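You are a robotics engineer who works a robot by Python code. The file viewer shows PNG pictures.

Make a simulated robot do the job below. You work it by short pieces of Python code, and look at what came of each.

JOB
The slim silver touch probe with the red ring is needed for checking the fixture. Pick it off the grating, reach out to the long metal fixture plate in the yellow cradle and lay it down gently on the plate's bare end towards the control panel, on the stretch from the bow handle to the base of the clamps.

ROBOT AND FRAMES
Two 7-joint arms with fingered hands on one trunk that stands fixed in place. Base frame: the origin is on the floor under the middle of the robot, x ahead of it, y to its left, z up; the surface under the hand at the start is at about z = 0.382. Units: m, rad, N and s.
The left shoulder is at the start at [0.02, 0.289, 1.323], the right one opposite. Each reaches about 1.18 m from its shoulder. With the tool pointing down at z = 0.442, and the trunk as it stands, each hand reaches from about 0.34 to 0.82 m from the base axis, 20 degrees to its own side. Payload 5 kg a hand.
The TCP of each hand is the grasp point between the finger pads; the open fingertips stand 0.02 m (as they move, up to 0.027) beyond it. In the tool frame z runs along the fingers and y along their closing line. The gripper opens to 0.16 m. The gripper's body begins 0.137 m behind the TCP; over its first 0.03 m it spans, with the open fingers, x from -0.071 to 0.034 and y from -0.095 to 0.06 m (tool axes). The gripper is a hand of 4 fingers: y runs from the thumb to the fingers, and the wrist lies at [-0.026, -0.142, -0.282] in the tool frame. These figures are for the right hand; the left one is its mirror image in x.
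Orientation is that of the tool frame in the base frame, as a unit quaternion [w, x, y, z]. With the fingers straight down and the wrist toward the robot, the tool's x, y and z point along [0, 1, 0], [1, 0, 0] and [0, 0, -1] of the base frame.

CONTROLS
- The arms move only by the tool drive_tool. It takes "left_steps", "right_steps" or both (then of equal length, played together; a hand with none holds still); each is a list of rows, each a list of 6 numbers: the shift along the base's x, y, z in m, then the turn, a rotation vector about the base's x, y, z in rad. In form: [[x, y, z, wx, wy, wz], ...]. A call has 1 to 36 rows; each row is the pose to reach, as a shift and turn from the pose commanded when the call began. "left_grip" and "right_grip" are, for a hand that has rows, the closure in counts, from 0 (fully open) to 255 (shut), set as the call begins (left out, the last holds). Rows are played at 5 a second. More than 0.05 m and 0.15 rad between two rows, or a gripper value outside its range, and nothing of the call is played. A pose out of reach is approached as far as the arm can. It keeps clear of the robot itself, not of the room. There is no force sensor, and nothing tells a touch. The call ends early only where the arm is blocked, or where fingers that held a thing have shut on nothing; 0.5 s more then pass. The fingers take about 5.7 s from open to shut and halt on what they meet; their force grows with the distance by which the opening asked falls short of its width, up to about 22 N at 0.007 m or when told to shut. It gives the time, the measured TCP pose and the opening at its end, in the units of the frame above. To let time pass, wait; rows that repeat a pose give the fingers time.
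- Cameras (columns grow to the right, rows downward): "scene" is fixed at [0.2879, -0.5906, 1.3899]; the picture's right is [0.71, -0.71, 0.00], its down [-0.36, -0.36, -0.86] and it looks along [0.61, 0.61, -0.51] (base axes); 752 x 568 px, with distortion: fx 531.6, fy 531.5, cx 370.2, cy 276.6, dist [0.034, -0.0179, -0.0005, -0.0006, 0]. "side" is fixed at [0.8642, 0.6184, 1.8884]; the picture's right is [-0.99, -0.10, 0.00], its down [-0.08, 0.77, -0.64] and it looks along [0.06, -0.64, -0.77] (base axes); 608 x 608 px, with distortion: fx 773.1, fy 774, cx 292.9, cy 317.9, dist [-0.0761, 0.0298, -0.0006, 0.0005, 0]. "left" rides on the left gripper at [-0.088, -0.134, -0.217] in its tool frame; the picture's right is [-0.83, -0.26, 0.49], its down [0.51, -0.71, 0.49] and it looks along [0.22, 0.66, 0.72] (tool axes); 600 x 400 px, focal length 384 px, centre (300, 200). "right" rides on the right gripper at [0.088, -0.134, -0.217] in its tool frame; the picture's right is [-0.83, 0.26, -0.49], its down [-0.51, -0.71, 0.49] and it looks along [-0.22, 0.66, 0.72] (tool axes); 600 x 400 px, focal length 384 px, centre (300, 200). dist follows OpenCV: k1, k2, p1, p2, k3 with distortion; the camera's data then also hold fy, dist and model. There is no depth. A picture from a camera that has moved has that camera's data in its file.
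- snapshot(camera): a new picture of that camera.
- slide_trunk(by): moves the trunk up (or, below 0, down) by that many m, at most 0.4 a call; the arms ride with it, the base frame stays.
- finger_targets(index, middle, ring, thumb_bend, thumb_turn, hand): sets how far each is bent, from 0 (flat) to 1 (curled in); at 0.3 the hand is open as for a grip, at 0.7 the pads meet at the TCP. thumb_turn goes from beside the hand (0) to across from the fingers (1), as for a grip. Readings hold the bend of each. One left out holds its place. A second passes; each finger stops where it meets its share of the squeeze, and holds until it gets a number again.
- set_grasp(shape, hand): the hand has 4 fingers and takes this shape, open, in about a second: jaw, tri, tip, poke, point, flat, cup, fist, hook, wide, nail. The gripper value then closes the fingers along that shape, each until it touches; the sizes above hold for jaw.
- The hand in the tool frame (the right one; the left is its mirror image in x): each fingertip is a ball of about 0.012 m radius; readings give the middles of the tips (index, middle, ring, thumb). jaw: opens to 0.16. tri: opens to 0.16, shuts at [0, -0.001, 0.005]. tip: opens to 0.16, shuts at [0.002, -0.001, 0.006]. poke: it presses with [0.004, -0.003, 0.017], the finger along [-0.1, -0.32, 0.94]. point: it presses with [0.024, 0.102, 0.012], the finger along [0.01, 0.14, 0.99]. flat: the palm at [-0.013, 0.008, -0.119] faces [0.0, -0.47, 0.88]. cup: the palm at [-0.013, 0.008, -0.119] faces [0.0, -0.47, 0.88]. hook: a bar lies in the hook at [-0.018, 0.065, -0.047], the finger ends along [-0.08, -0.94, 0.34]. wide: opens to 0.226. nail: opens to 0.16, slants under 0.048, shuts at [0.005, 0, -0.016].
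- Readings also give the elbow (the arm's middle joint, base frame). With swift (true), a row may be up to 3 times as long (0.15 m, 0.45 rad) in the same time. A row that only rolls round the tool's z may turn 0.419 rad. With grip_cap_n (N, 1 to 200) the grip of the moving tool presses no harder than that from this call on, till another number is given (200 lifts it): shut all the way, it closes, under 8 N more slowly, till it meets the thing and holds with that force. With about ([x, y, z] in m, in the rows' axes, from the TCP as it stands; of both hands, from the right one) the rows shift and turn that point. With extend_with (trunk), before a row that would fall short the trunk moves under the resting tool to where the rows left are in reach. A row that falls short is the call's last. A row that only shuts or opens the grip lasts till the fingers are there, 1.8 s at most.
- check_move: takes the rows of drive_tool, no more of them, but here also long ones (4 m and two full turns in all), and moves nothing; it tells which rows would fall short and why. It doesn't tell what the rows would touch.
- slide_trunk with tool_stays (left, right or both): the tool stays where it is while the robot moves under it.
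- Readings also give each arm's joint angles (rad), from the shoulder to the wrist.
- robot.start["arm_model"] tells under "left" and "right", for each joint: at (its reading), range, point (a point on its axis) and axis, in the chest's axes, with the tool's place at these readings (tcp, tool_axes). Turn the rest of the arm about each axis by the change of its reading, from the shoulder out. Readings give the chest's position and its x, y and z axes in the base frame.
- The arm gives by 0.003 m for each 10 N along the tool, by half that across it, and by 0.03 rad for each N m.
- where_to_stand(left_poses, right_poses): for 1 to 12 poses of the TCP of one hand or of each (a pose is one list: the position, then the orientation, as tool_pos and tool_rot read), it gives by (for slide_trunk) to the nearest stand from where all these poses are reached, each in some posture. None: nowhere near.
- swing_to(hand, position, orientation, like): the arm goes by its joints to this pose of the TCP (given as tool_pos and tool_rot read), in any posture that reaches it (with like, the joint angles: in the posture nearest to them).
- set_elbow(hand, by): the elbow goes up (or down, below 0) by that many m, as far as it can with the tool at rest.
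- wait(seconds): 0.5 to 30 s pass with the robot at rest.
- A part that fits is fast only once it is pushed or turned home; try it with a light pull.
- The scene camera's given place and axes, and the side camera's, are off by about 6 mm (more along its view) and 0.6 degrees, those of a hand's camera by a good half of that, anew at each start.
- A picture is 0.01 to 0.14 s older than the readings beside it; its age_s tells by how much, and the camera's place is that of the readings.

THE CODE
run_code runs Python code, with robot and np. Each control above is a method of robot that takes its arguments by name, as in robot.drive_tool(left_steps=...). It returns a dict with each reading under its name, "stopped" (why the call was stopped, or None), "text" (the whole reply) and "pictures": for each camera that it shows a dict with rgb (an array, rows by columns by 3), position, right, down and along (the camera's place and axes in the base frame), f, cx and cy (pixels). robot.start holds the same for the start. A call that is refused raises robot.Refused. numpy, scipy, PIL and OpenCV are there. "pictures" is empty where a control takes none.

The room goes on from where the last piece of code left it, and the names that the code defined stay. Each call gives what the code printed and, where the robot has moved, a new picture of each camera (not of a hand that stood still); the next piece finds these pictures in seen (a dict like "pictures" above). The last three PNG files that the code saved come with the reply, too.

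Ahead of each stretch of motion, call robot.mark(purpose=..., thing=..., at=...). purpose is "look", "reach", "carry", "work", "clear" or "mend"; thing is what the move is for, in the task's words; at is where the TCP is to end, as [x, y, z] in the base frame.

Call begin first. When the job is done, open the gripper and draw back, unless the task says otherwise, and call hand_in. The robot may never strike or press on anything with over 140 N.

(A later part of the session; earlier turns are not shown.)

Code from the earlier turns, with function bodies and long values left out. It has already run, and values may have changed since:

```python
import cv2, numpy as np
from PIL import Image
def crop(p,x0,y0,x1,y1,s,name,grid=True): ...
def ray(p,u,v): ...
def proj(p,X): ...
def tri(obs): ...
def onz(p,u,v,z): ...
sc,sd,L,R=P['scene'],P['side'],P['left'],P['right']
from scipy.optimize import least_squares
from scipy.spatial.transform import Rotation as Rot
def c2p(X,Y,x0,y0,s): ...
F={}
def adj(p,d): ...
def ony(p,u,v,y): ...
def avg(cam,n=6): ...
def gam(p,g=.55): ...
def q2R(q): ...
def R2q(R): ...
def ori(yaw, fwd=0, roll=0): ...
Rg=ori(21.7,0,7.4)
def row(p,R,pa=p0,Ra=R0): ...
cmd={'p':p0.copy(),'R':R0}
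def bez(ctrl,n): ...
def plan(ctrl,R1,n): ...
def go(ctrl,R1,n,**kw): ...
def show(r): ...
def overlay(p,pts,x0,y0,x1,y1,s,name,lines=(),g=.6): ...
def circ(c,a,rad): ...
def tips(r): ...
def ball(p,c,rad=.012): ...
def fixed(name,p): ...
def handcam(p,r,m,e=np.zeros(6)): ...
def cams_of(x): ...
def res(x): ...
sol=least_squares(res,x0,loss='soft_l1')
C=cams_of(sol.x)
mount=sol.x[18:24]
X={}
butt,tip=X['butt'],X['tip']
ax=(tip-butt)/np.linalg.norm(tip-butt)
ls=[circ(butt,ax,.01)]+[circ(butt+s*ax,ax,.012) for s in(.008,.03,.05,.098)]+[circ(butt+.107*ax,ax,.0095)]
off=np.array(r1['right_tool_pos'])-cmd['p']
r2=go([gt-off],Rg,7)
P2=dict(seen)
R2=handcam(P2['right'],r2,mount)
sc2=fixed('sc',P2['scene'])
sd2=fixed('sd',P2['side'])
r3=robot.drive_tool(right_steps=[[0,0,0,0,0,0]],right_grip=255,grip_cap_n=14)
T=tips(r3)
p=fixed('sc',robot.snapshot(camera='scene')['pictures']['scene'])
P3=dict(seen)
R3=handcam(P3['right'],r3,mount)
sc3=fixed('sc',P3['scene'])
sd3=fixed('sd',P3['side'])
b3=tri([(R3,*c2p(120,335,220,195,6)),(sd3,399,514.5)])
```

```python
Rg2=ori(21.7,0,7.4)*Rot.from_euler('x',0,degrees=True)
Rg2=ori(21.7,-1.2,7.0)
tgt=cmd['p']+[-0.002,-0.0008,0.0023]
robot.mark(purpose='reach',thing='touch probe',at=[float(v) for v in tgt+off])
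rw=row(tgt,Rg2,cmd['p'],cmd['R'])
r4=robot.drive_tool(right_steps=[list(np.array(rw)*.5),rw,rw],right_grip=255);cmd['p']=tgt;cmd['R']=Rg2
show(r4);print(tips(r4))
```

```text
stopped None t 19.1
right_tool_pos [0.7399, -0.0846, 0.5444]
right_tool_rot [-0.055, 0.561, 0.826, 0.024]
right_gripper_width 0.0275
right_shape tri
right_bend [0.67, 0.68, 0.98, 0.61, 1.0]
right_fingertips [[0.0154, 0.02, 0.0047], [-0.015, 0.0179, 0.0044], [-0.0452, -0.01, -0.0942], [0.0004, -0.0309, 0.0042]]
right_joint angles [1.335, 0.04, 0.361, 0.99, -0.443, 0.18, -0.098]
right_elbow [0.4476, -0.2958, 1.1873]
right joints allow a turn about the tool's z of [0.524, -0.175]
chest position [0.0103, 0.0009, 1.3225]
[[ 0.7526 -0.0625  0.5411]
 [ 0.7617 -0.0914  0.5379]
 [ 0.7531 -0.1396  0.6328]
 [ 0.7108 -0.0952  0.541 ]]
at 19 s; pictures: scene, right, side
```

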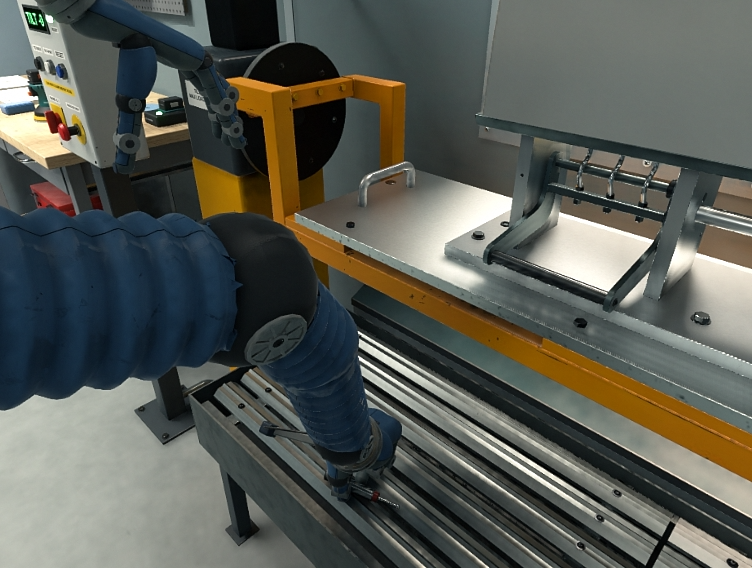

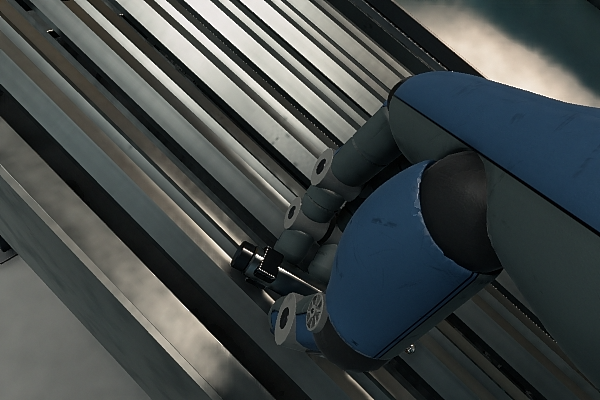

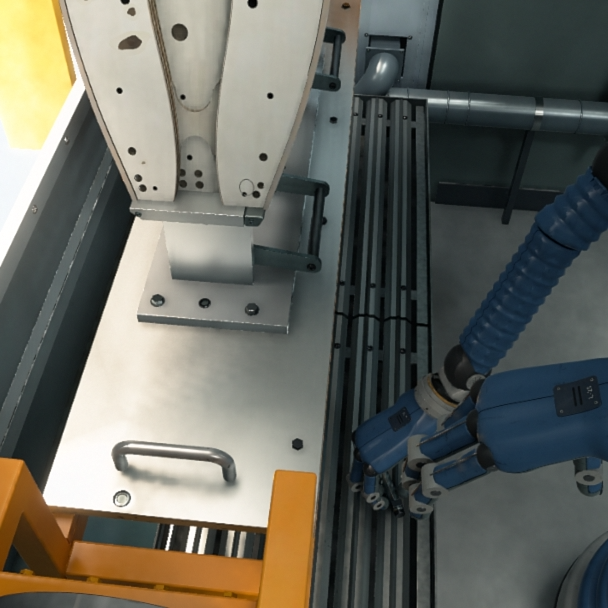

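```python
P4=dict(seen);T=tips(r4)
R4=handcam(P4['right'],r4,mount);sc4=fixed('sc',P4['scene']);sd4=fixed('sd',P4['side'])
overlay(R4,[],220,195,430,380,5,'a.png',lines=[ball(R4,t) for t in T[[0,1,3]]])
crop(gam(sc4),315,460,410,520,12,'b.png')
overlay(sd4,[butt],350,465,420,530,13,'c.png',lines=[ball(sd4,t) for t in T[[0,1,3]]])
print((q2R(r4['right_tool_rot'])*Rg2.inv()).as_rotvec(),(q2R(r3['right_tool_rot'])*Rg.inv()).as_rotvec())
print(r4['text'])
```

```text
[-0.0043 -0.0004 -0.0023] [-0.0064  0.006  -0.0046]
time: 19.1
left_tool_pos: [0.6643, 0.1933, 1.1353]
left_tool_rot: [-0.001, 0.707, 0.707, 0.0]
left_gripper_width: 0.1594
left_shape: jaw
left_bend: [0.3, 0.3, 0.3, 0.3, 0.97]
left_fingertips: [[-0.0115, 0.0909, 0.0054], [0.0186, 0.0916, 0.006], [0.048, 0.0928, -0.0007], [0.0002, -0.0932, 0.0033]]
left_joint angles: [2.749, -0.143, 0.072, 2.047, 0.213, -0.044, -0.054]
left_elbow: [0.22, 0.2218, 1.7149]
right_tool_pos: [0.7399, -0.0846, 0.5444]
right_tool_rot: [-0.055, 0.561, 0.826, 0.024]
right_gripper_width: 0.0275
right_shape: tri
right_bend: [0.67, 0.68, 0.98, 0.61, 1.0]
right_fingertips: [[0.0154, 0.02, 0.0047], [-0.015, 0.0179, 0.0044], [-0.0452, -0.01, -0.0942], [0.0004, -0.0309, 0.0042]]
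right_joint angles: [1.335, 0.04, 0.361, 0.99, -0.443, 0.18, -0.098]
right_elbow: [0.4476, -0.2958, 1.1873]
right joints allow a turn about the tool's z of: [0.524, -0.175]
trunk travel left (down, up): [-0.325, 0.365]
chest position: [0.0103, 0.0009, 1.3225]
chest axes: [[1.0, 0.0, -0.0078], [0.0, 1.0, -0.0001], [0.0078, 0.0001, 1.0]]
at 19 s; pictures: a.png, b.png, c.png
```

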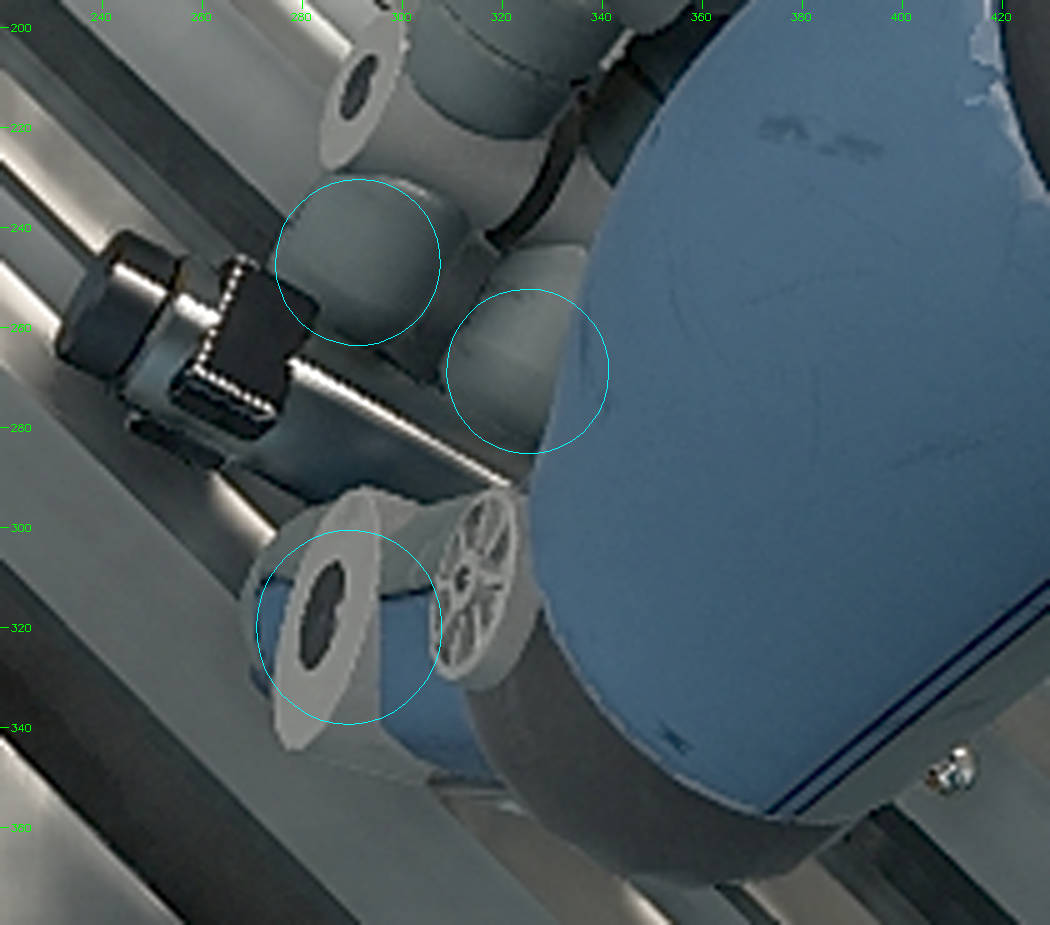

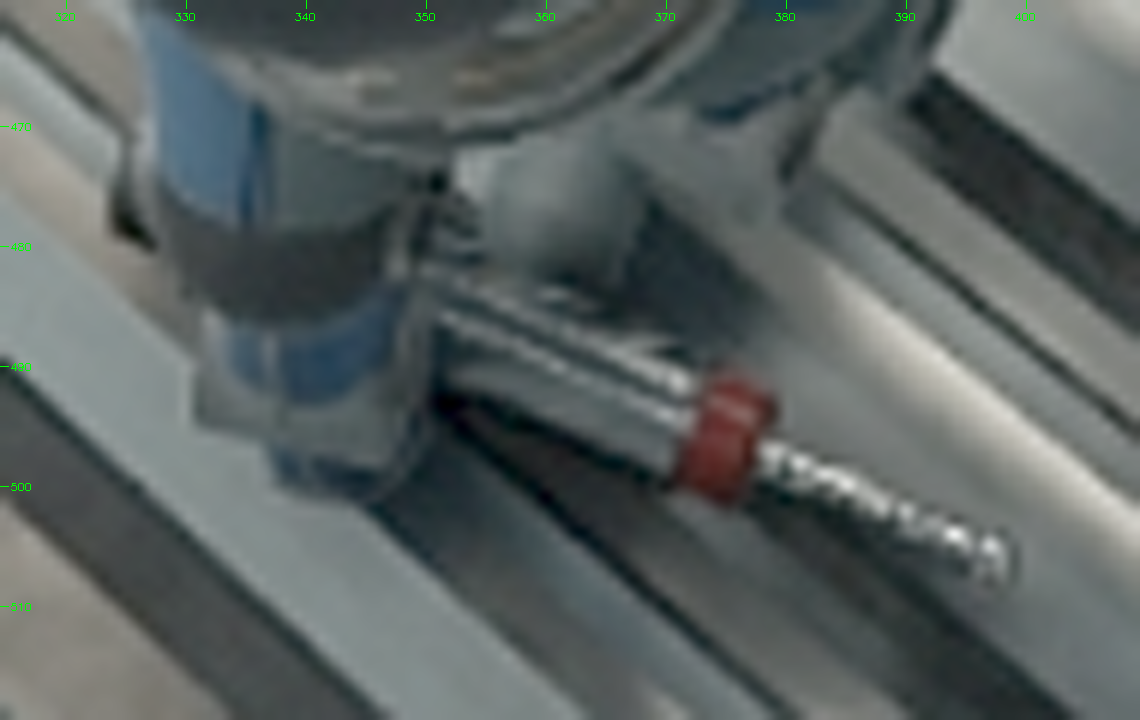

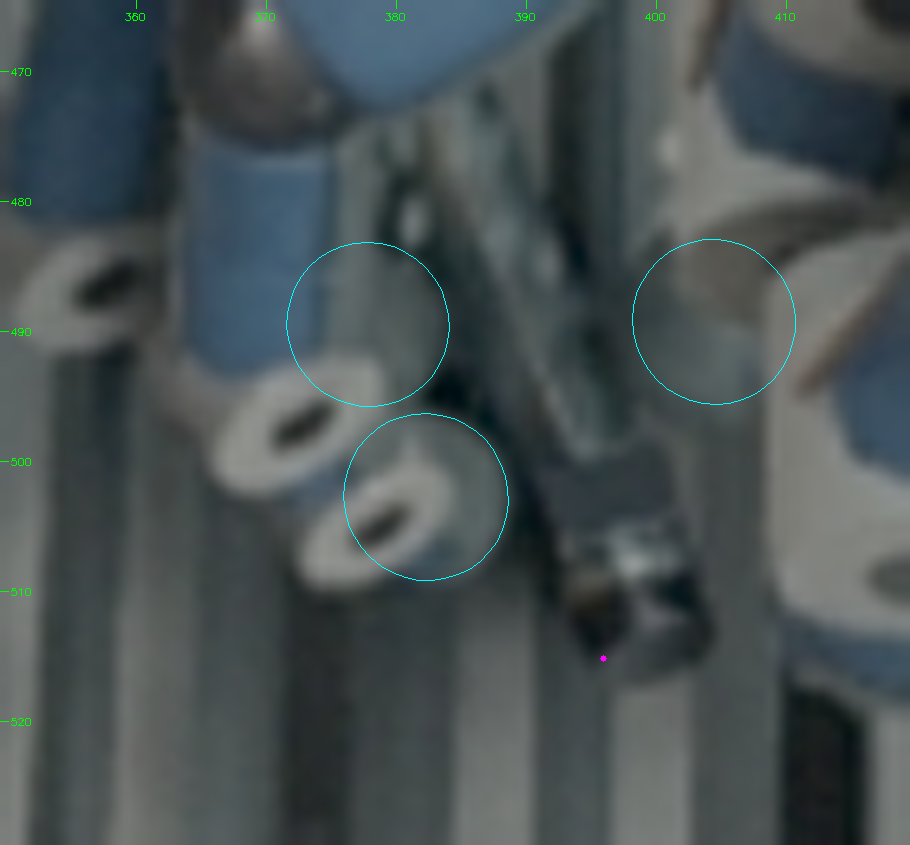

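```python
r=robot.snapshot(camera='right');print(r['text'])
p=r['pictures']['right']
a=np.hstack([gam(q)['rgb'][200:380,220:430] for q in (P3['right'],P4['right'],p)])
Image.fromarray(cv2.resize(a,None,fx=2.5,fy=2.5,interpolation=cv2.INTER_CUBIC)).save('a.png')
b4=tri([(R4,*c2p(90,293,220,195,5)),(sd4,*c2p(650,648,350,465,13))]);t4=tri([(R4,*c2p(950,768,220,195,5)),(sc4,*c2p(988,560,315,460,12))])
print(b4,t4)
def intool(r,Xw):return q2R(r['right_tool_rot']).inv().apply(np.array(Xw)-r['right_tool_pos'])
print(intool(r4,[b4[0],t4[0]]))
```

```text
taken
(array([ 0.7189, -0.0407,  0.5417]), [array([ 1.2, -0. ]), array([0.3, 0.3])]) (array([ 0.77  , -0.1775,  0.5288]), [array([ 0.5, -0.8]), array([-0.2,  0.3])])
[[ 0.0479 -0.0032  0.0085]
 [-0.0986 -0.0061  0.0042]]
at 19 s; pictures: a.png
```

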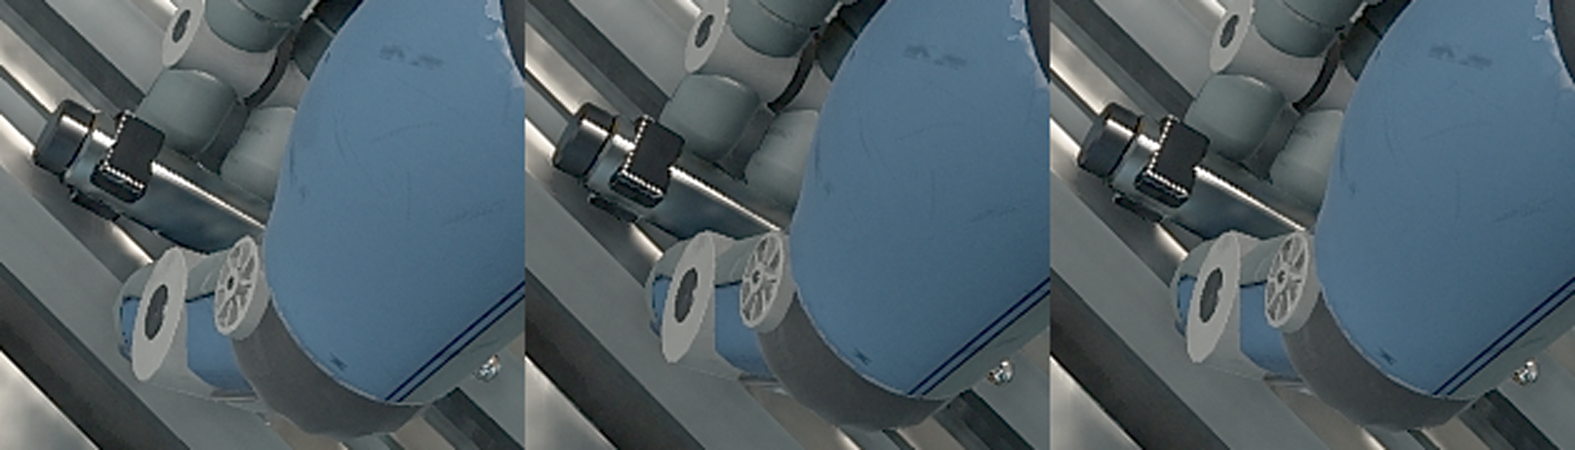

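```python
robot.mark(purpose='carry',thing='touch probe',at=[0.975,0.03,0.982])
r5=go([cmd['p']+[-0.002,0,0.03]],Rg2,6)
P5={c:robot.snapshot(camera=c)['pictures'][c] for c in('right','scene','side')}
a=np.hstack([gam(q)['rgb'][200:380,220:430] for q in (P4['right'],P5['right'])])
Image.fromarray(cv2.resize(a,None,fx=3.5,fy=3.5,interpolation=cv2.INTER_CUBIC)).save('a.png')
crop(gam(P5['scene']),310,440,420,520,10,'b.png')
```

```text
stopped None t 21.0
right_tool_pos [0.7378, -0.0834, 0.5719]
right_tool_rot [-0.054, 0.56, 0.826, 0.025]
right_gripper_width 0.0153
right_shape tri
right_bend [0.69, 0.69, 1.0, 0.63, 1.0]
right_fingertips [[0.0143, 0.0156, 0.0059], [-0.0157, 0.0146, 0.0063], [-0.0449, -0.0073, -0.104], [0.0009, -0.0267, 0.0044]]
right_joint angles [1.415, 0.033, 0.321, 1.096, -0.401, 0.218, -0.094]
right_elbow [0.4542, -0.2924, 1.2207]
right joints allow a turn about the tool's z of [0.524, -0.175]
chest position [0.0106, 0.0008, 1.3225]
at 21 s; pictures: scene, right, side, a.png, b.png
```

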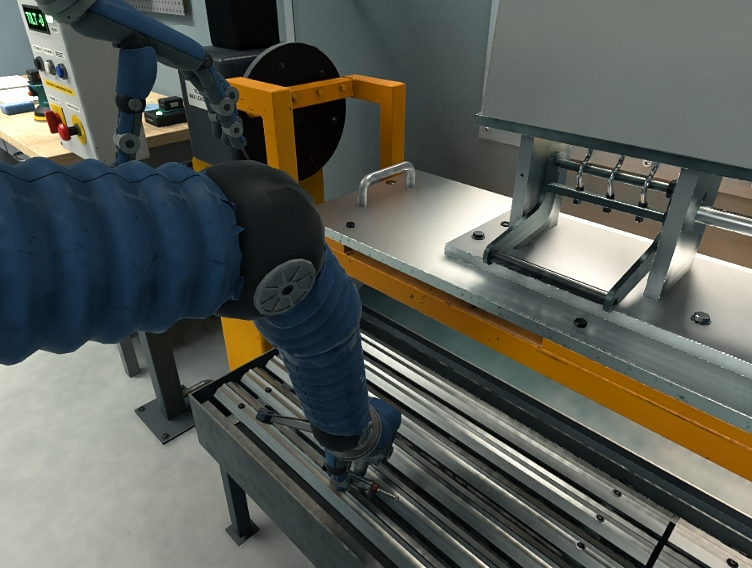

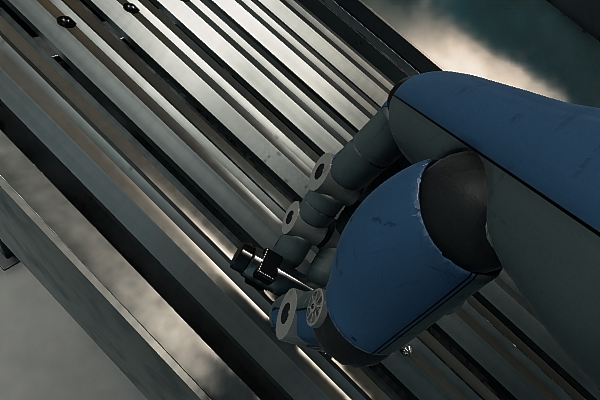

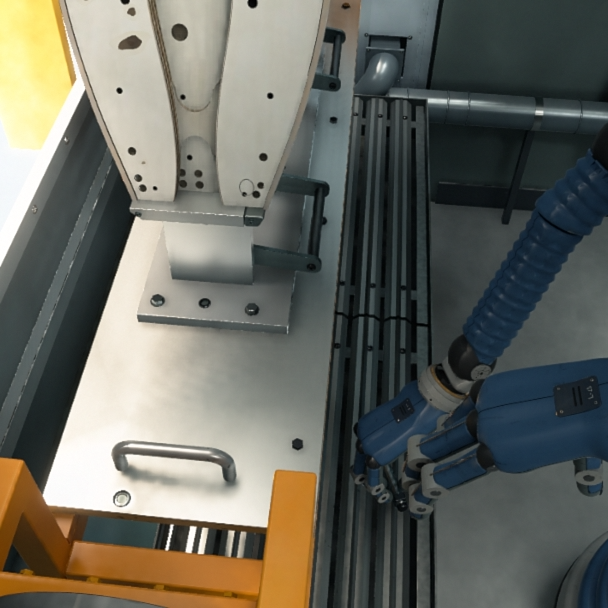

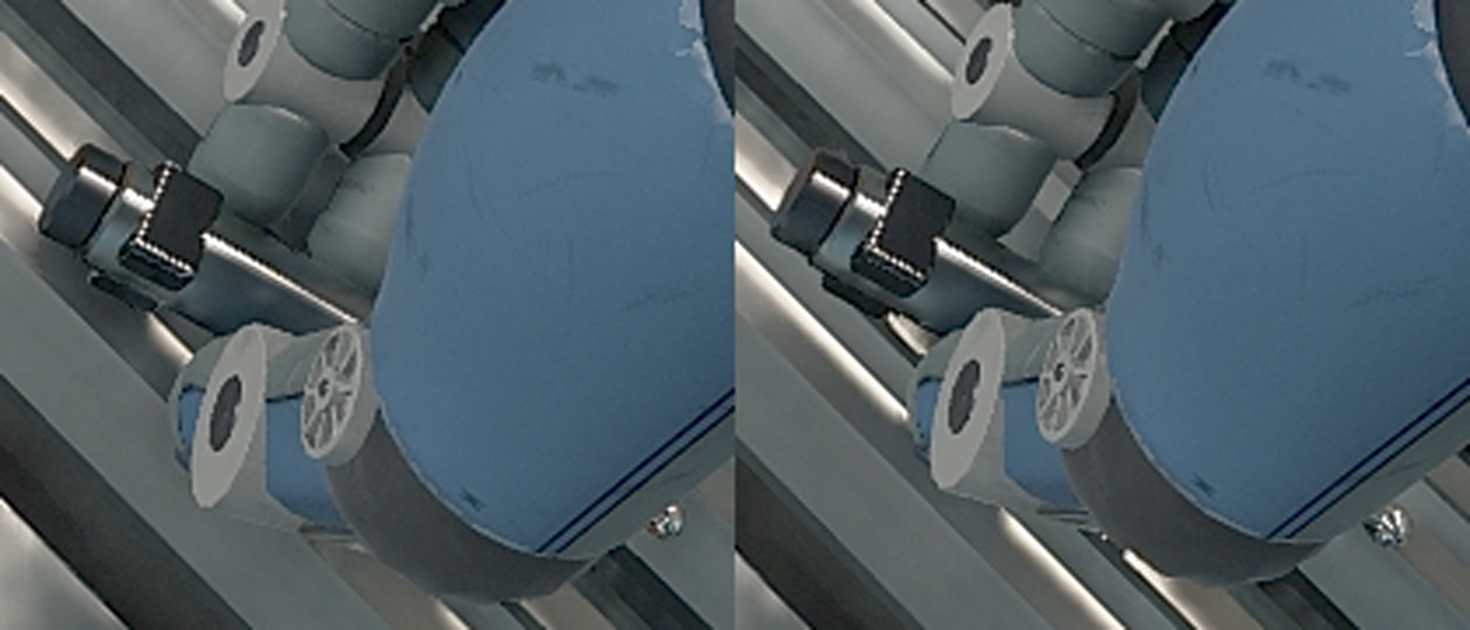

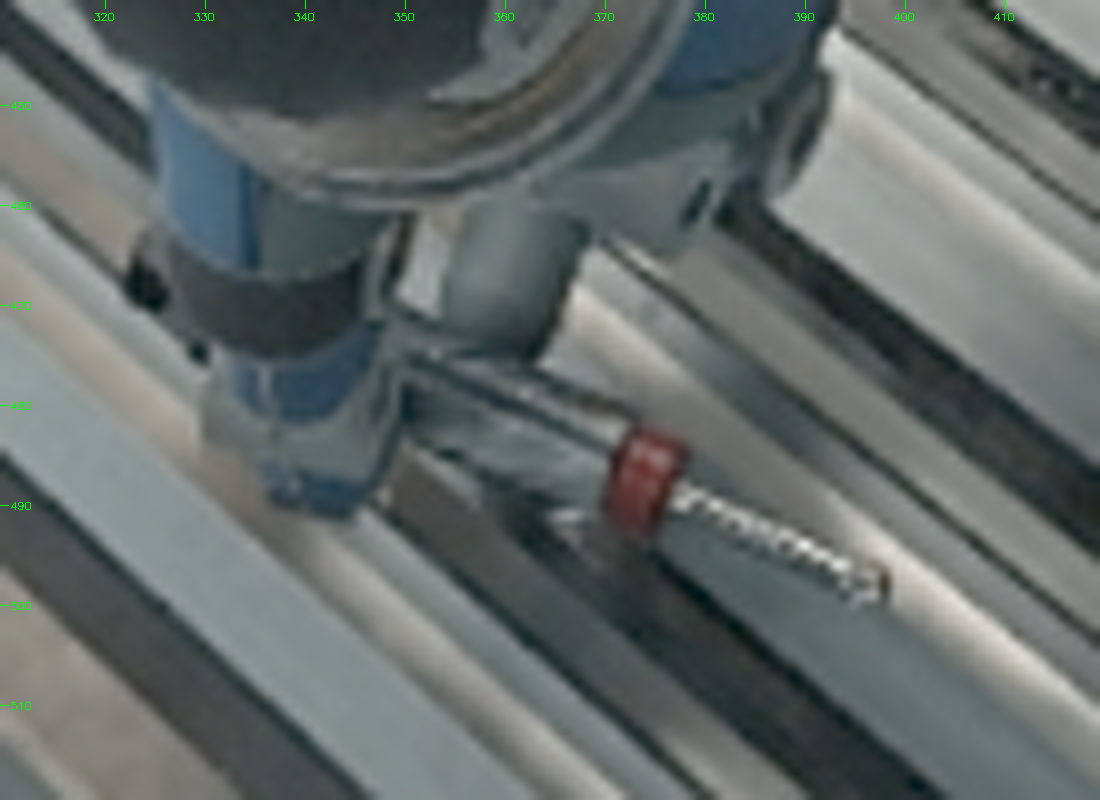

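```python
P5b=dict(seen);T=tips(r5)
R5=handcam(P5b['right'],r5,mount);sc5=fixed('sc',P5b['scene']);sd5=fixed('sd',P5b['side'])
overlay(R5,[],220,215,430,375,6,'a.png',lines=[ball(R5,t) for t in T[[0,1,3]]])
overlay(sd5,[],350,455,420,525,13,'b.png',lines=[ball(sd5,t) for t in T[[0,1,3]]])
pl=robot.snapshot(camera='left')['pictures']['left']
L5=adj(pl,sol.x[12:18])
overlay(L5,[],520,240,600,340,10,'c.png',lines=[ball(L5,t) for t in T[[0,1,3]]])
```

```text
at 21 s; pictures: a.png, b.png, c.png
```

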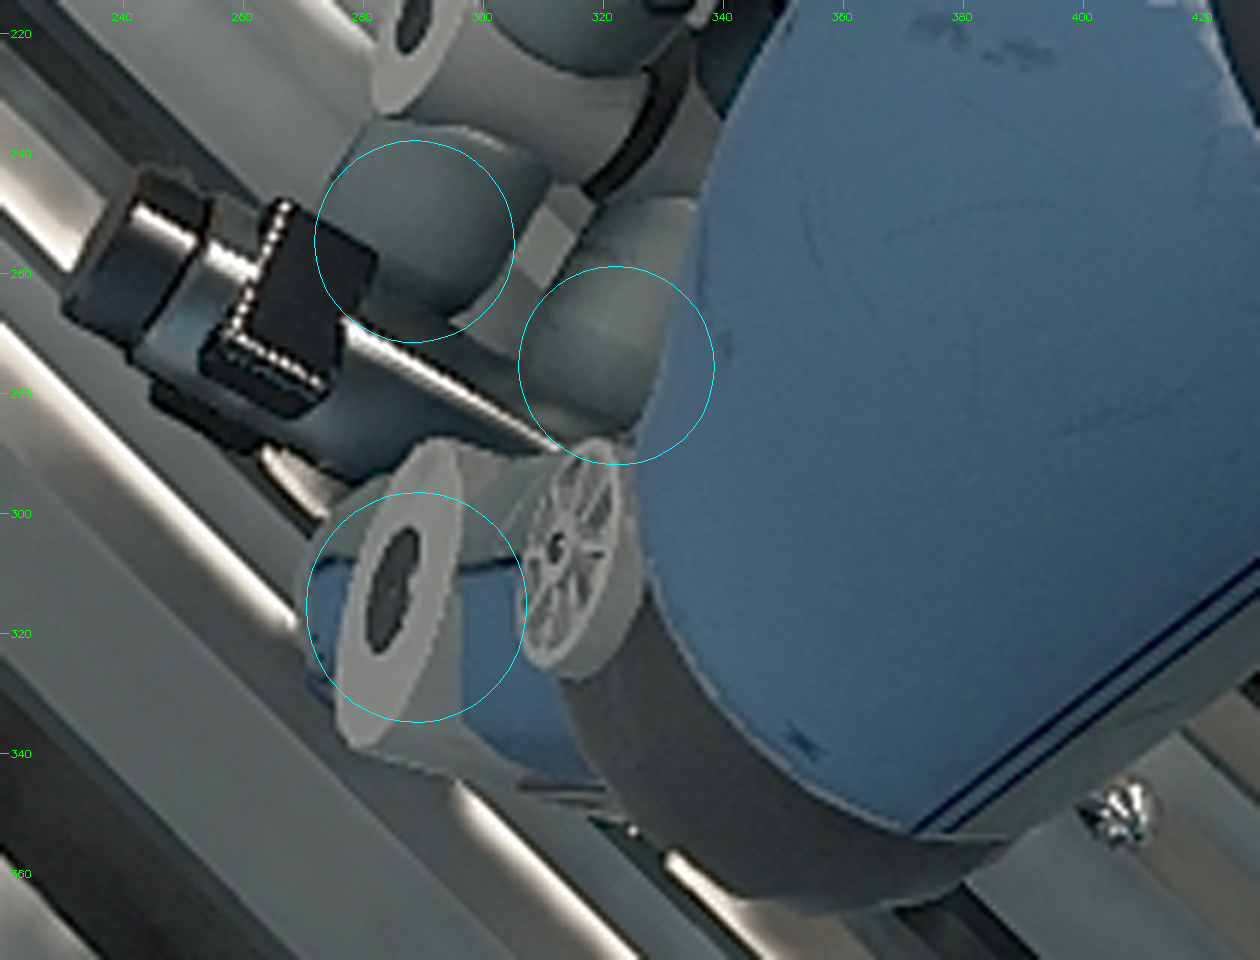

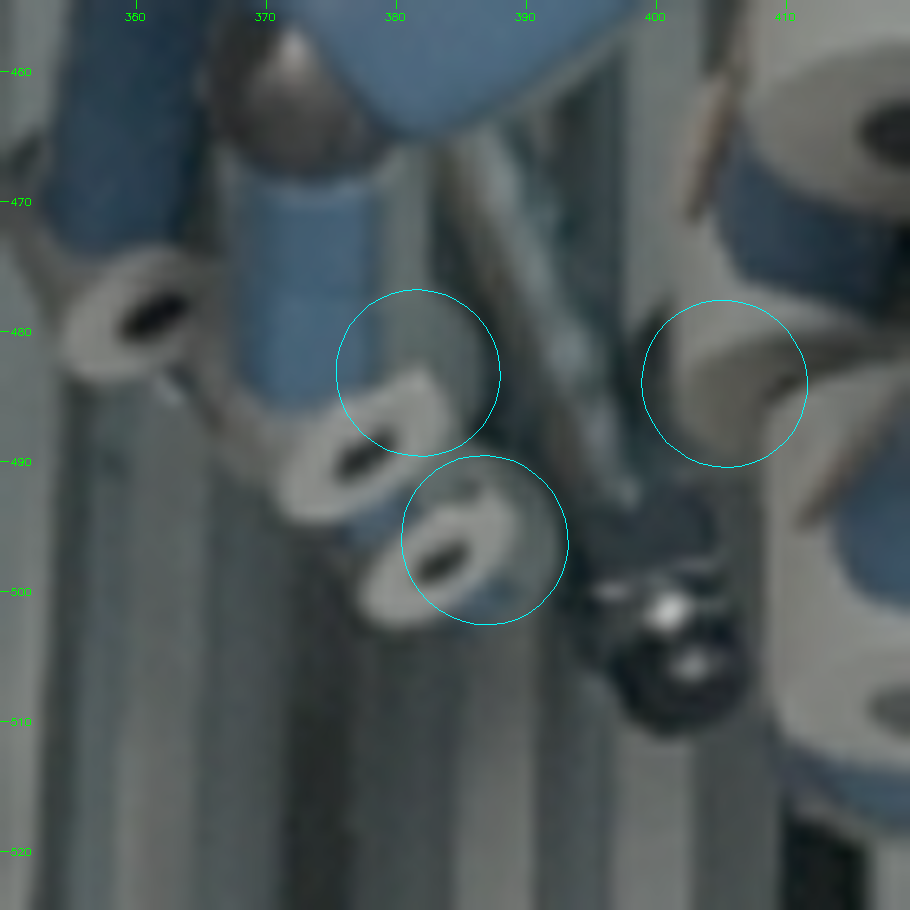

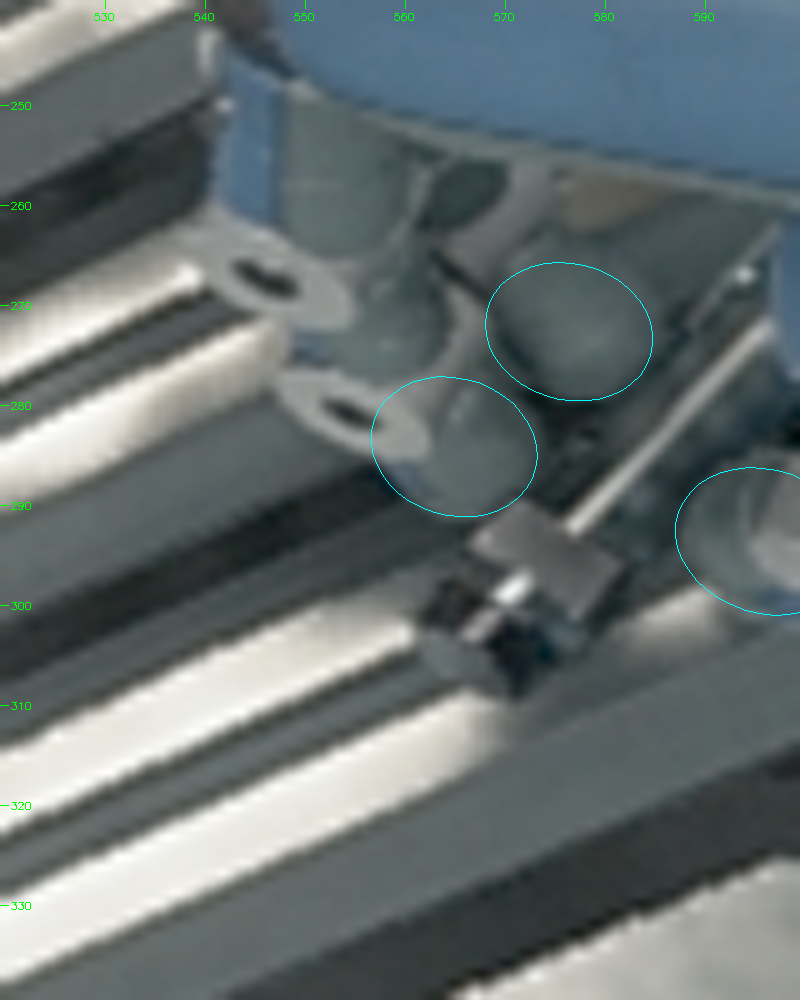

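```python
b5=tri([(R5,*c2p(105,238,220,215,6)),(sd5,*c2p(680,695,350,455,13)),(L5,*c2p(465,662,520,240,10))])
t5=tri([(R5,*c2p(1120,812,220,215,6)),(sc5,*c2p(865,585,310,440,10))])
c5=tri([(R5,*c2p(305,295,220,215,6)),(sd5,*c2p(655,540,350,455,13)),(L5,*c2p(548,556,520,240,10))])
print(b5,t5,c5);print(intool(r5,[b5[0],t5[0],c5[0]]),np.linalg.norm(b5[0]-t5[0]))
a5=(t5[0]-b5[0]);a5/=np.linalg.norm(a5);print(a5)
for t in T[[0,1,3]]:
    d=t-b5[0];d-=a5*(d@a5);print(np.linalg.norm(d),d)
# body diameter from the close picture
a=np.array(c2p(480,415,220,195,6));b=np.array(c2p(400,580,220,195,6))
o,ra=ray(R2,*a);o,rb=ray(R2,*b)
for rr in(ra,rb):
    n=np.cross(rr,ax);n/=np.linalg.norm(n);print((butt-o)@n)
```

```text
(array([ 0.7164, -0.0409,  0.5696]), [array([1.3, 2. ]), array([1. , 0.1]), array([-1.7, -0.7])]) (array([ 0.7687, -0.1763,  0.5523]), [array([ 0.1, -0.1]), array([-0., -0.])]) (array([ 0.7227, -0.0606,  0.5795]), [array([-0.4,  1.4]), array([ 0.3, -0.3]), array([-1.1, -0.4])])
[[ 0.0468 -0.004   0.008 ]
 [-0.0994 -0.0054  0.0082]
 [ 0.0274 -0.0057 -0.0043]] 0.146205210636246
[ 0.3577 -0.9263 -0.1185]
0.02001196193466473 [0.0187 0.007  0.0017]
0.019265910291566803 [0.018  0.0068 0.0013]
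0.022560040593436945 [-0.0205 -0.0084  0.004 ]
0.010348165149627829
-0.010745371956852032
at 21 s; pictures: none, as the robot has not moved
```

```python
off=np.array(r5['right_tool_pos'])-cmd['p'];print(off)
Rp=ori(10,3.5,1.5)
for x in(0.985,0.99,0.995):
    print(x,robot.check_move(right_steps=[row([.72,-.06,1.0],Rp,cmd['p'],cmd['R']),row([x,.02,1.03],Rp,cmd['p'],cmd['R']),row([x,.02,.98],Rp,cmd['p'],cmd['R'])])['text'][:110])
hov=np.array([0.98,0.02,1.008])
ctrl=[[0.72,-0.085,0.92],[0.66,-0.06,1.16],[0.95,0.025,1.13],hov]
pts,Rs,rows=plan(ctrl,Rp,30)
print(pts,np.linalg.norm(np.diff(pts,axis=0),axis=1).max())
print(robot.check_move(right_steps=rows)['text'])
hp=np.array([[0,.075,-.03],[0,.06,.018],[-.03,.075,-.03],[-.105,-.005,.012],[0,0,.022],[0,-.04,.02],[-.08,.07,-.08]])
def dbox(p,lo,hi):return np.linalg.norm(np.maximum(np.maximum(np.array(lo)-p,p-np.array(hi)),0),axis=-1)
print(np.round([dbox(p+Rs[i].apply(hp),[.87,-1,.88],[1.24,.28,.968]).min() for i,p in enumerate(pts)],3))
print(np.round([dbox(p+Rs[i].apply(hp),[.88,-1,.96],[1.2,-.118,1.0]).min() for i,p in enumerate(pts)],3))
```

```text
[-0.0005  0.0034 -0.    ]
0.985 every row is in reach
right fingertips at the last pose, as now bent (base frame): [[0.997, 0.04, 0.977], [1.0
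0.99 every row is in reach
right fingertips at the last pose, as now bent (base frame): [[1.002, 0.04, 0.977], [1.0
0.995 every row is in reach
right fingertips at the last pose, as now bent (base frame): [[1.007, 0.04, 0.977], [1.0
[[ 0.7382 -0.0868  0.574 ]
 [ 0.7379 -0.0868  0.5801]
 [ 0.7373 -0.0867  0.5903]
 [ 0.7365 -0.0866  0.6044]
 [ 0.7354 -0.0863  0.6222]
 [ 0.734  -0.086   0.6436]
 [ 0.7323 -0.0855  0.6683]
 [ 0.7305 -0.0848  0.696 ]
 [ 0.7286 -0.0838  0.7265]
 [ 0.7267 -0.0824  0.7594]
 [ 0.7252 -0.0806  0.7944]
 [ 0.7245 -0.0781  0.831 ]
 [ 0.7249 -0.0749  0.8688]
 [ 0.7271 -0.0708  0.9074]
 [ 0.7321 -0.0655  0.946 ]
 [ 0.7408 -0.0588  0.9837]
 [ 0.7548 -0.0505  1.0189]
 [ 0.775  -0.0405  1.0493]
 [ 0.8015 -0.0292  1.0719]
 [ 0.8319 -0.0178  1.0847]
 [ 0.863  -0.0074  1.0882]
 [ 0.8919  0.0014  1.0846]
 [ 0.9174  0.0085  1.0759]
 [ 0.9384  0.0137  1.064 ]
 [ 0.9547  0.0172  1.0506]
 [ 0.9663  0.0192  1.0372]
 [ 0.9736  0.02    1.0252]
 [ 0.9776  0.0202  1.0159]
 [ 0.9795  0.0201  1.01  ]
 [ 0.98    0.02    1.008 ]] 0.03926666320044751
every row is in reach
right fingertips at the last pose, as now bent (base frame): [[0.992, 0.04, 1.005], [0.997, 0.009, 1.004], [0.974, -0.027, 1.11], [0.953, 0.019, 1.004]]
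[0.24  0.234 0.224 0.21  0.192 0.171 0.147 0.121 0.094 0.069 0.053 0.053
 0.054 0.054 0.058 0.067 0.067 0.075 0.089 0.101 0.098 0.095 0.086 0.074
 0.06  0.047 0.035 0.025 0.02  0.018]
[0.321 0.314 0.304 0.29  0.273 0.252 0.227 0.201 0.172 0.142 0.111 0.084
 0.066 0.062 0.062 0.077 0.087 0.09  0.08  0.073 0.072 0.07  0.064 0.056
 0.047 0.04  0.036 0.034 0.034 0.034]
at 21 s; pictures: scene, side
```

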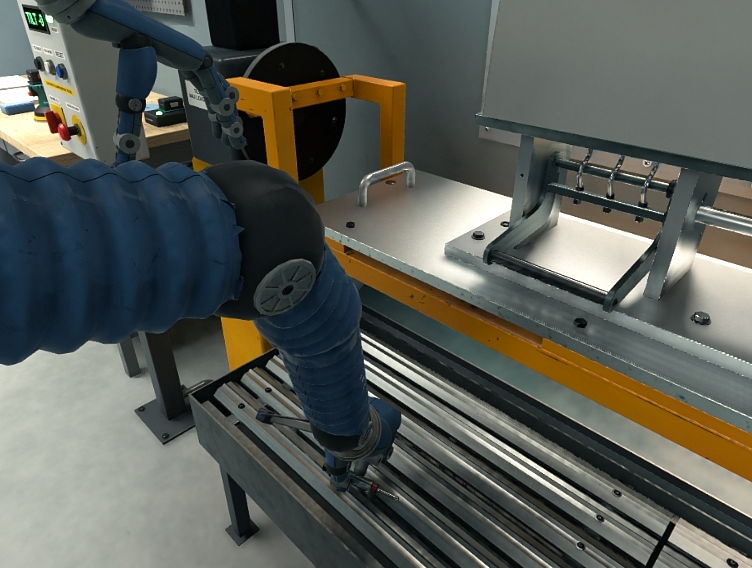

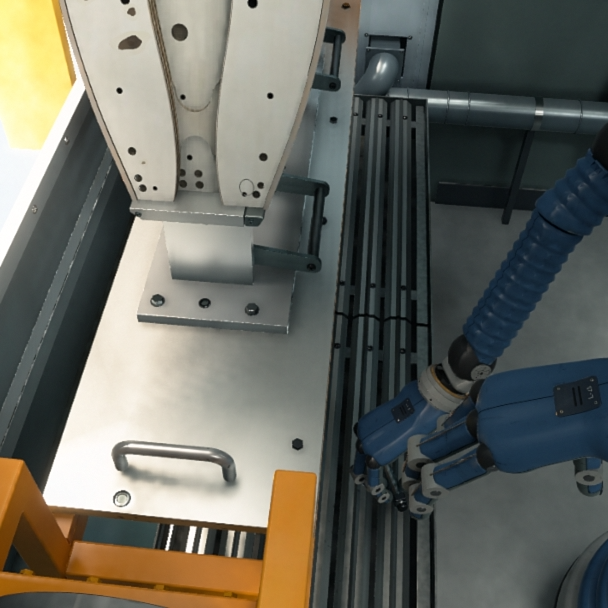

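```python
Rp=ori(10,3.0,1.5)
hov=np.array([0.985,0.02,1.008])
ctrl=[[0.72,-0.085,0.92],[0.66,-0.06,1.15],[0.955,0.025,1.11],hov]
ck=robot.check_move(right_steps=plan(ctrl,Rp,30)[2]+[row([.985,.02,.98],Rp,cmd['p'],cmd['R'])])['text'];print(ck)
if 'every row is in reach' in ck:
    robot.mark(purpose='carry',thing='touch probe',at=[0.985,0.022,0.983])
    r6=go(ctrl,Rp,30)
```

```text
every row is in reach
right fingertips at the last pose, as now bent (base frame): [[0.997, 0.04, 0.976], [1.002, 0.009, 0.976], [0.98, -0.027, 1.083], [0.958, 0.019, 0.976]]
stopped None t 28.2
right_tool_pos [0.9835, 0.0194, 1.0087]
right_tool_rot [0.01, 0.642, 0.766, 0.029]
right_gripper_width 0.0152
right_shape tri
right_bend [0.69, 0.69, 1.0, 0.63, 1.0]
right_fingertips [[0.0143, 0.0156, 0.0059], [-0.0157, 0.0146, 0.0063], [-0.0449, -0.0073, -0.104], [0.0009, -0.0267, 0.0044]]
right_joint angles [1.834, -0.314, 0.003, 0.609, -0.016, -0.506, 0.175]
right_elbow [0.439, -0.1505, 1.3989]
right joints allow a turn about the tool's z of [0.349, -0.349]
chest position [0.0121, 0.0012, 1.3222]
at 28 s; pictures: scene, right, side
```

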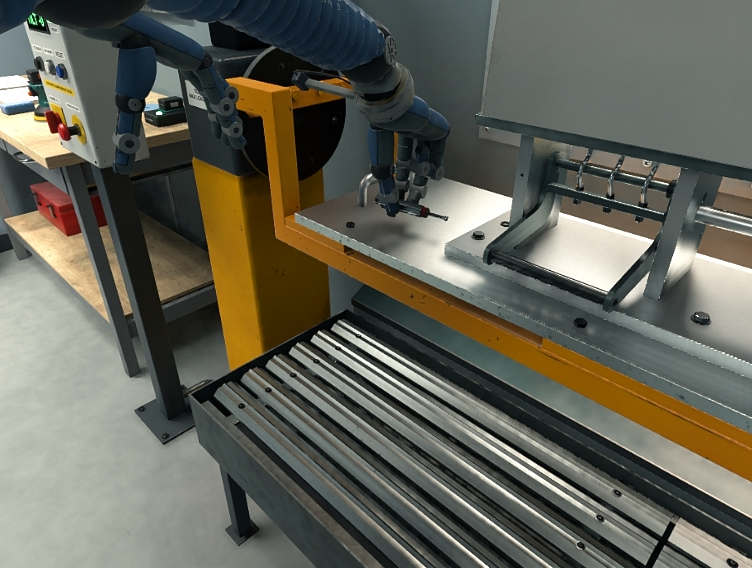

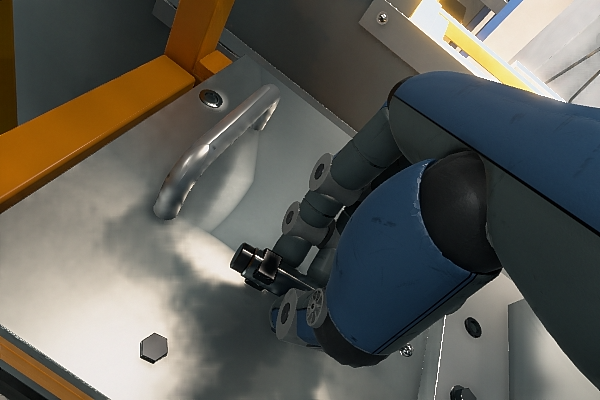

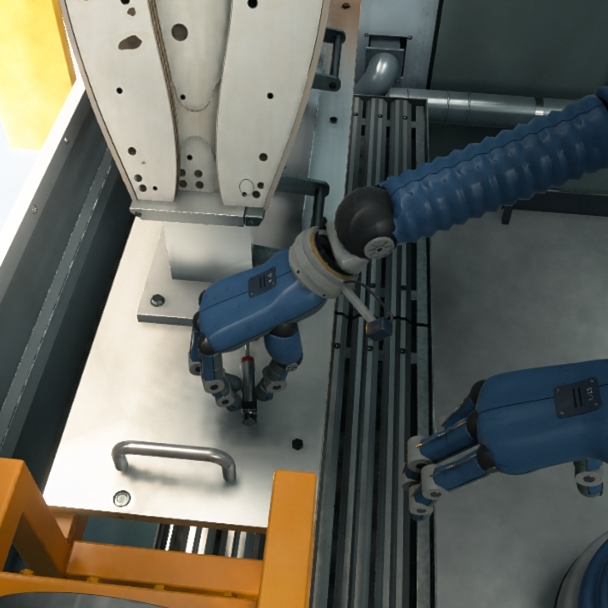

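```python
P6=dict(seen);T=tips(r6)
R6=handcam(P6['right'],r6,mount);sc6=fixed('sc',P6['scene']);sd6=fixed('sd',P6['side'])
L6=adj(robot.snapshot(camera='left')['pictures']['left'],sol.x[12:18])
def world(r,Xt):return np.array(r['right_tool_pos'])+q2R(r['right_tool_rot']).apply(Xt)
pt=intool(r5,[b5[0],t5[0],c5[0]]);W=world(r6,pt);print(W)
overlay(sc6,W,360,175,460,245,11,'a.png',lines=[ball(sc6,t) for t in T[[0,1,3]]],g=.8)
overlay(sd6,W,205,330,295,435,9,'b.png',lines=[ball(sd6,t) for t in T[[0,1,3]]],g=.8)
overlay(L6,W,335,0,485,125,7,'c.png',lines=[ball(L6,t) for t in T[[0,1,3]]],g=.8)
for k in('bolt1','hole','wash'):print(k,proj(R6,X[k]))
```

```text
[[ 0.9718  0.065   1.0016]
 [ 0.9961 -0.0791  0.9981]
 [ 0.9729  0.0453  1.0132]]
bolt1 [[152.8602 346.0795]]
hole [[210.5277  98.7538]]
wash [[470.9303 326.8422]]
at 28 s; pictures: a.png, b.png, c.png
```

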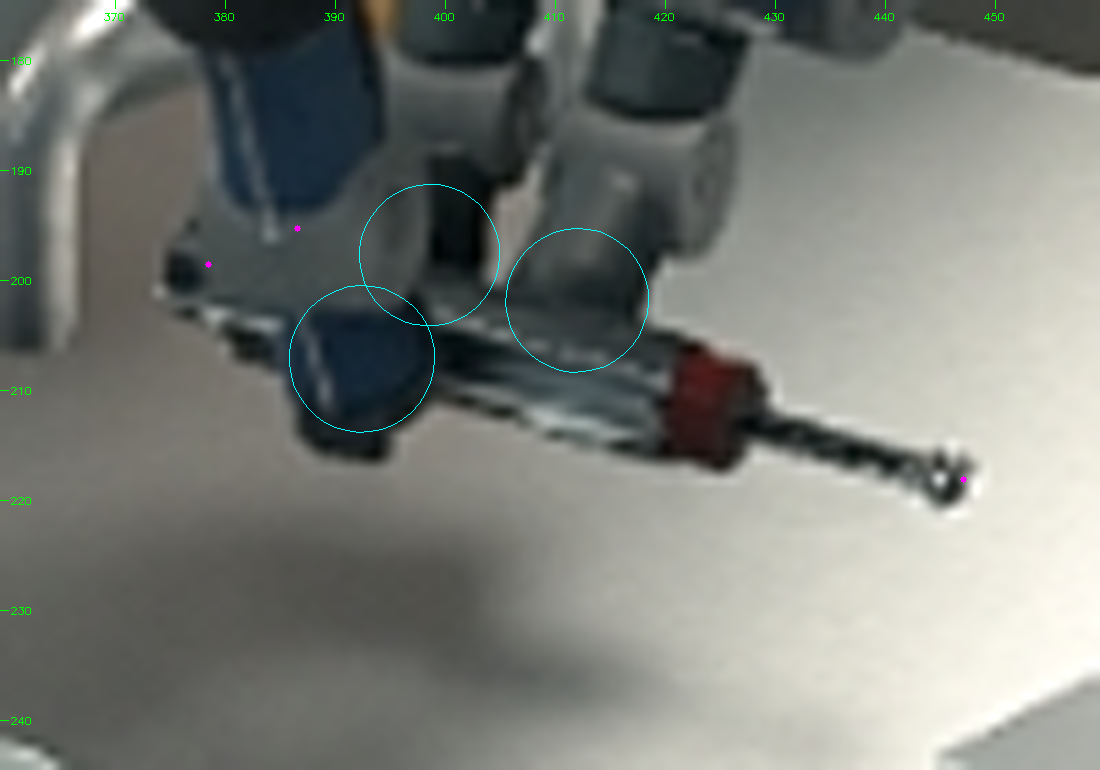

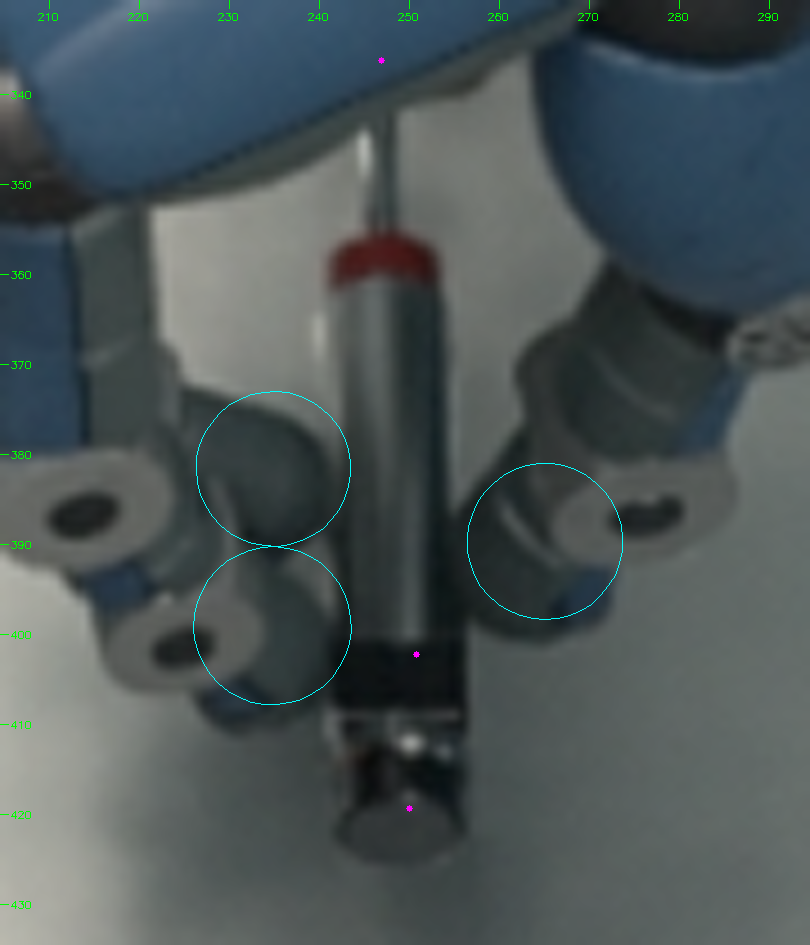

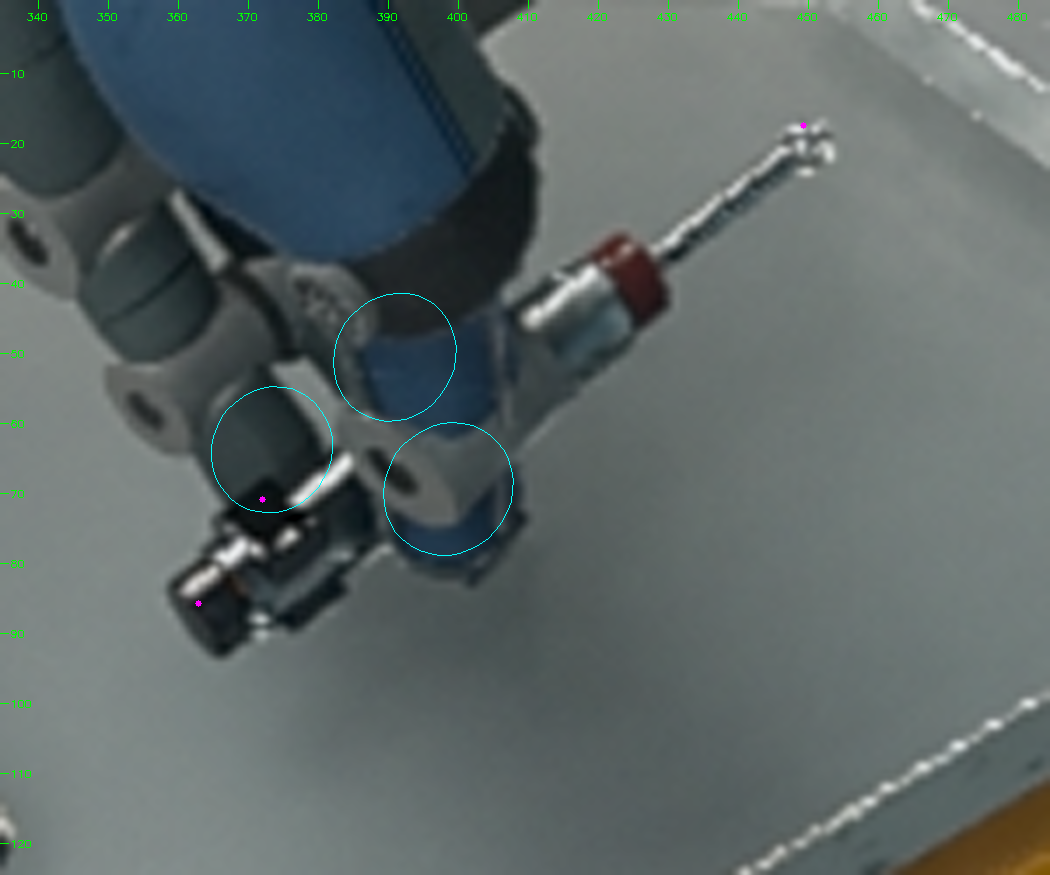

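```python
# re-register the resting left camera on plate features by template matching
def track(p_old,p_new,uv,h=9,s=8):
    u,v=int(round(uv[0])),int(round(uv[1]));k=4
    a=cv2.resize(cv2.cvtColor(p_old['rgb'],cv2.COLOR_RGB2GRAY)[v-h:v+h+1,u-h:u+h+1],None,fx=k,fy=k,interpolation=cv2.INTER_CUBIC)
    b=cv2.resize(cv2.cvtColor(p_new['rgb'],cv2.COLOR_RGB2GRAY)[v-h-s:v+h+s+1,u-h-s:u+h+s+1],None,fx=k,fy=k,interpolation=cv2.INTER_CUBIC)
    m=cv2.matchTemplate(b,a,cv2.TM_CCOEFF_NORMED);_,q,_,l=cv2.minMaxLoc(m)
    return np.array(uv)+np.array(l)/k-s
def rereg(p,obs):
    f=lambda d:np.r_[np.concatenate([(proj(adj(p,d),Xk)[0]-uv)/.4 for Xk,uv in obs]),d[:3]/.0015,d[3:]/.003]
    s=least_squares(f,np.zeros(6));print('rereg',s.x,s.cost);return adj(p,s.x)
obs=[(X[k],proj(C['L'],X[k])[0]+track(L,L6,F[k]['L'])-F[k]['L']) for k in('bolt1','hole','cbt','pc','gA3','gA5')]
L6r=rereg(L6,obs)
print('tip',tri([(sc6,*c2p(944,478,360,175,11)),(L6r,*c2p(808,147,335,0,7))]))
print('butt',tri([(sd6,*c2p(398,828,205,330,9)),(L6r,*c2p(196,620,335,0,7))]))
print('ringfront',tri([(sc6,*c2p(735,415,360,175,11)),(L6r,*c2p(645,268,335,0,7)),(sd6,*c2p(383,268,205,330,9))]))
print('nail',tri([(sc6,*c2p(352,459,360,175,11)),(L6r,*c2p(500,552,335,0,7))]))
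print('plate',X['cbb'],X['pc'],X['hole'],X['bolt1'])
crop(gam(R6,.8),120,310,190,380,12,'a.png')
crop(gam(R6,.8),130,70,300,240,6,'b.png')
```

```text
rereg [ 0.0041 -0.0003  0.0018 -0.0028  0.0008  0.0107] 78.92925009698358
tip (array([ 0.9985, -0.0741,  0.9966]), [array([ 0.2, -0.4]), array([0.2, 0.5])])
butt (array([0.9725, 0.0702, 1.003 ]), [array([0.1, 0.4]), array([ 0.2, -0.4])])
ringfront (array([ 0.9905, -0.0365,  0.9991]), [array([-0.1, -0.5]), array([0.7, 0.7]), array([-0.5, -0.2])])
nail (array([0.9566, 0.0156, 0.9866]), [array([ 0.5, -0.8]), array([0.4, 1.2])])
plate [ 0.9401 -0.1184  0.9633] [0.8749 0.2018 0.9611] [1.1283 0.18   0.9642] [0.9065 0.0755 0.967 ]
at 28 s; pictures: a.png, b.png
```

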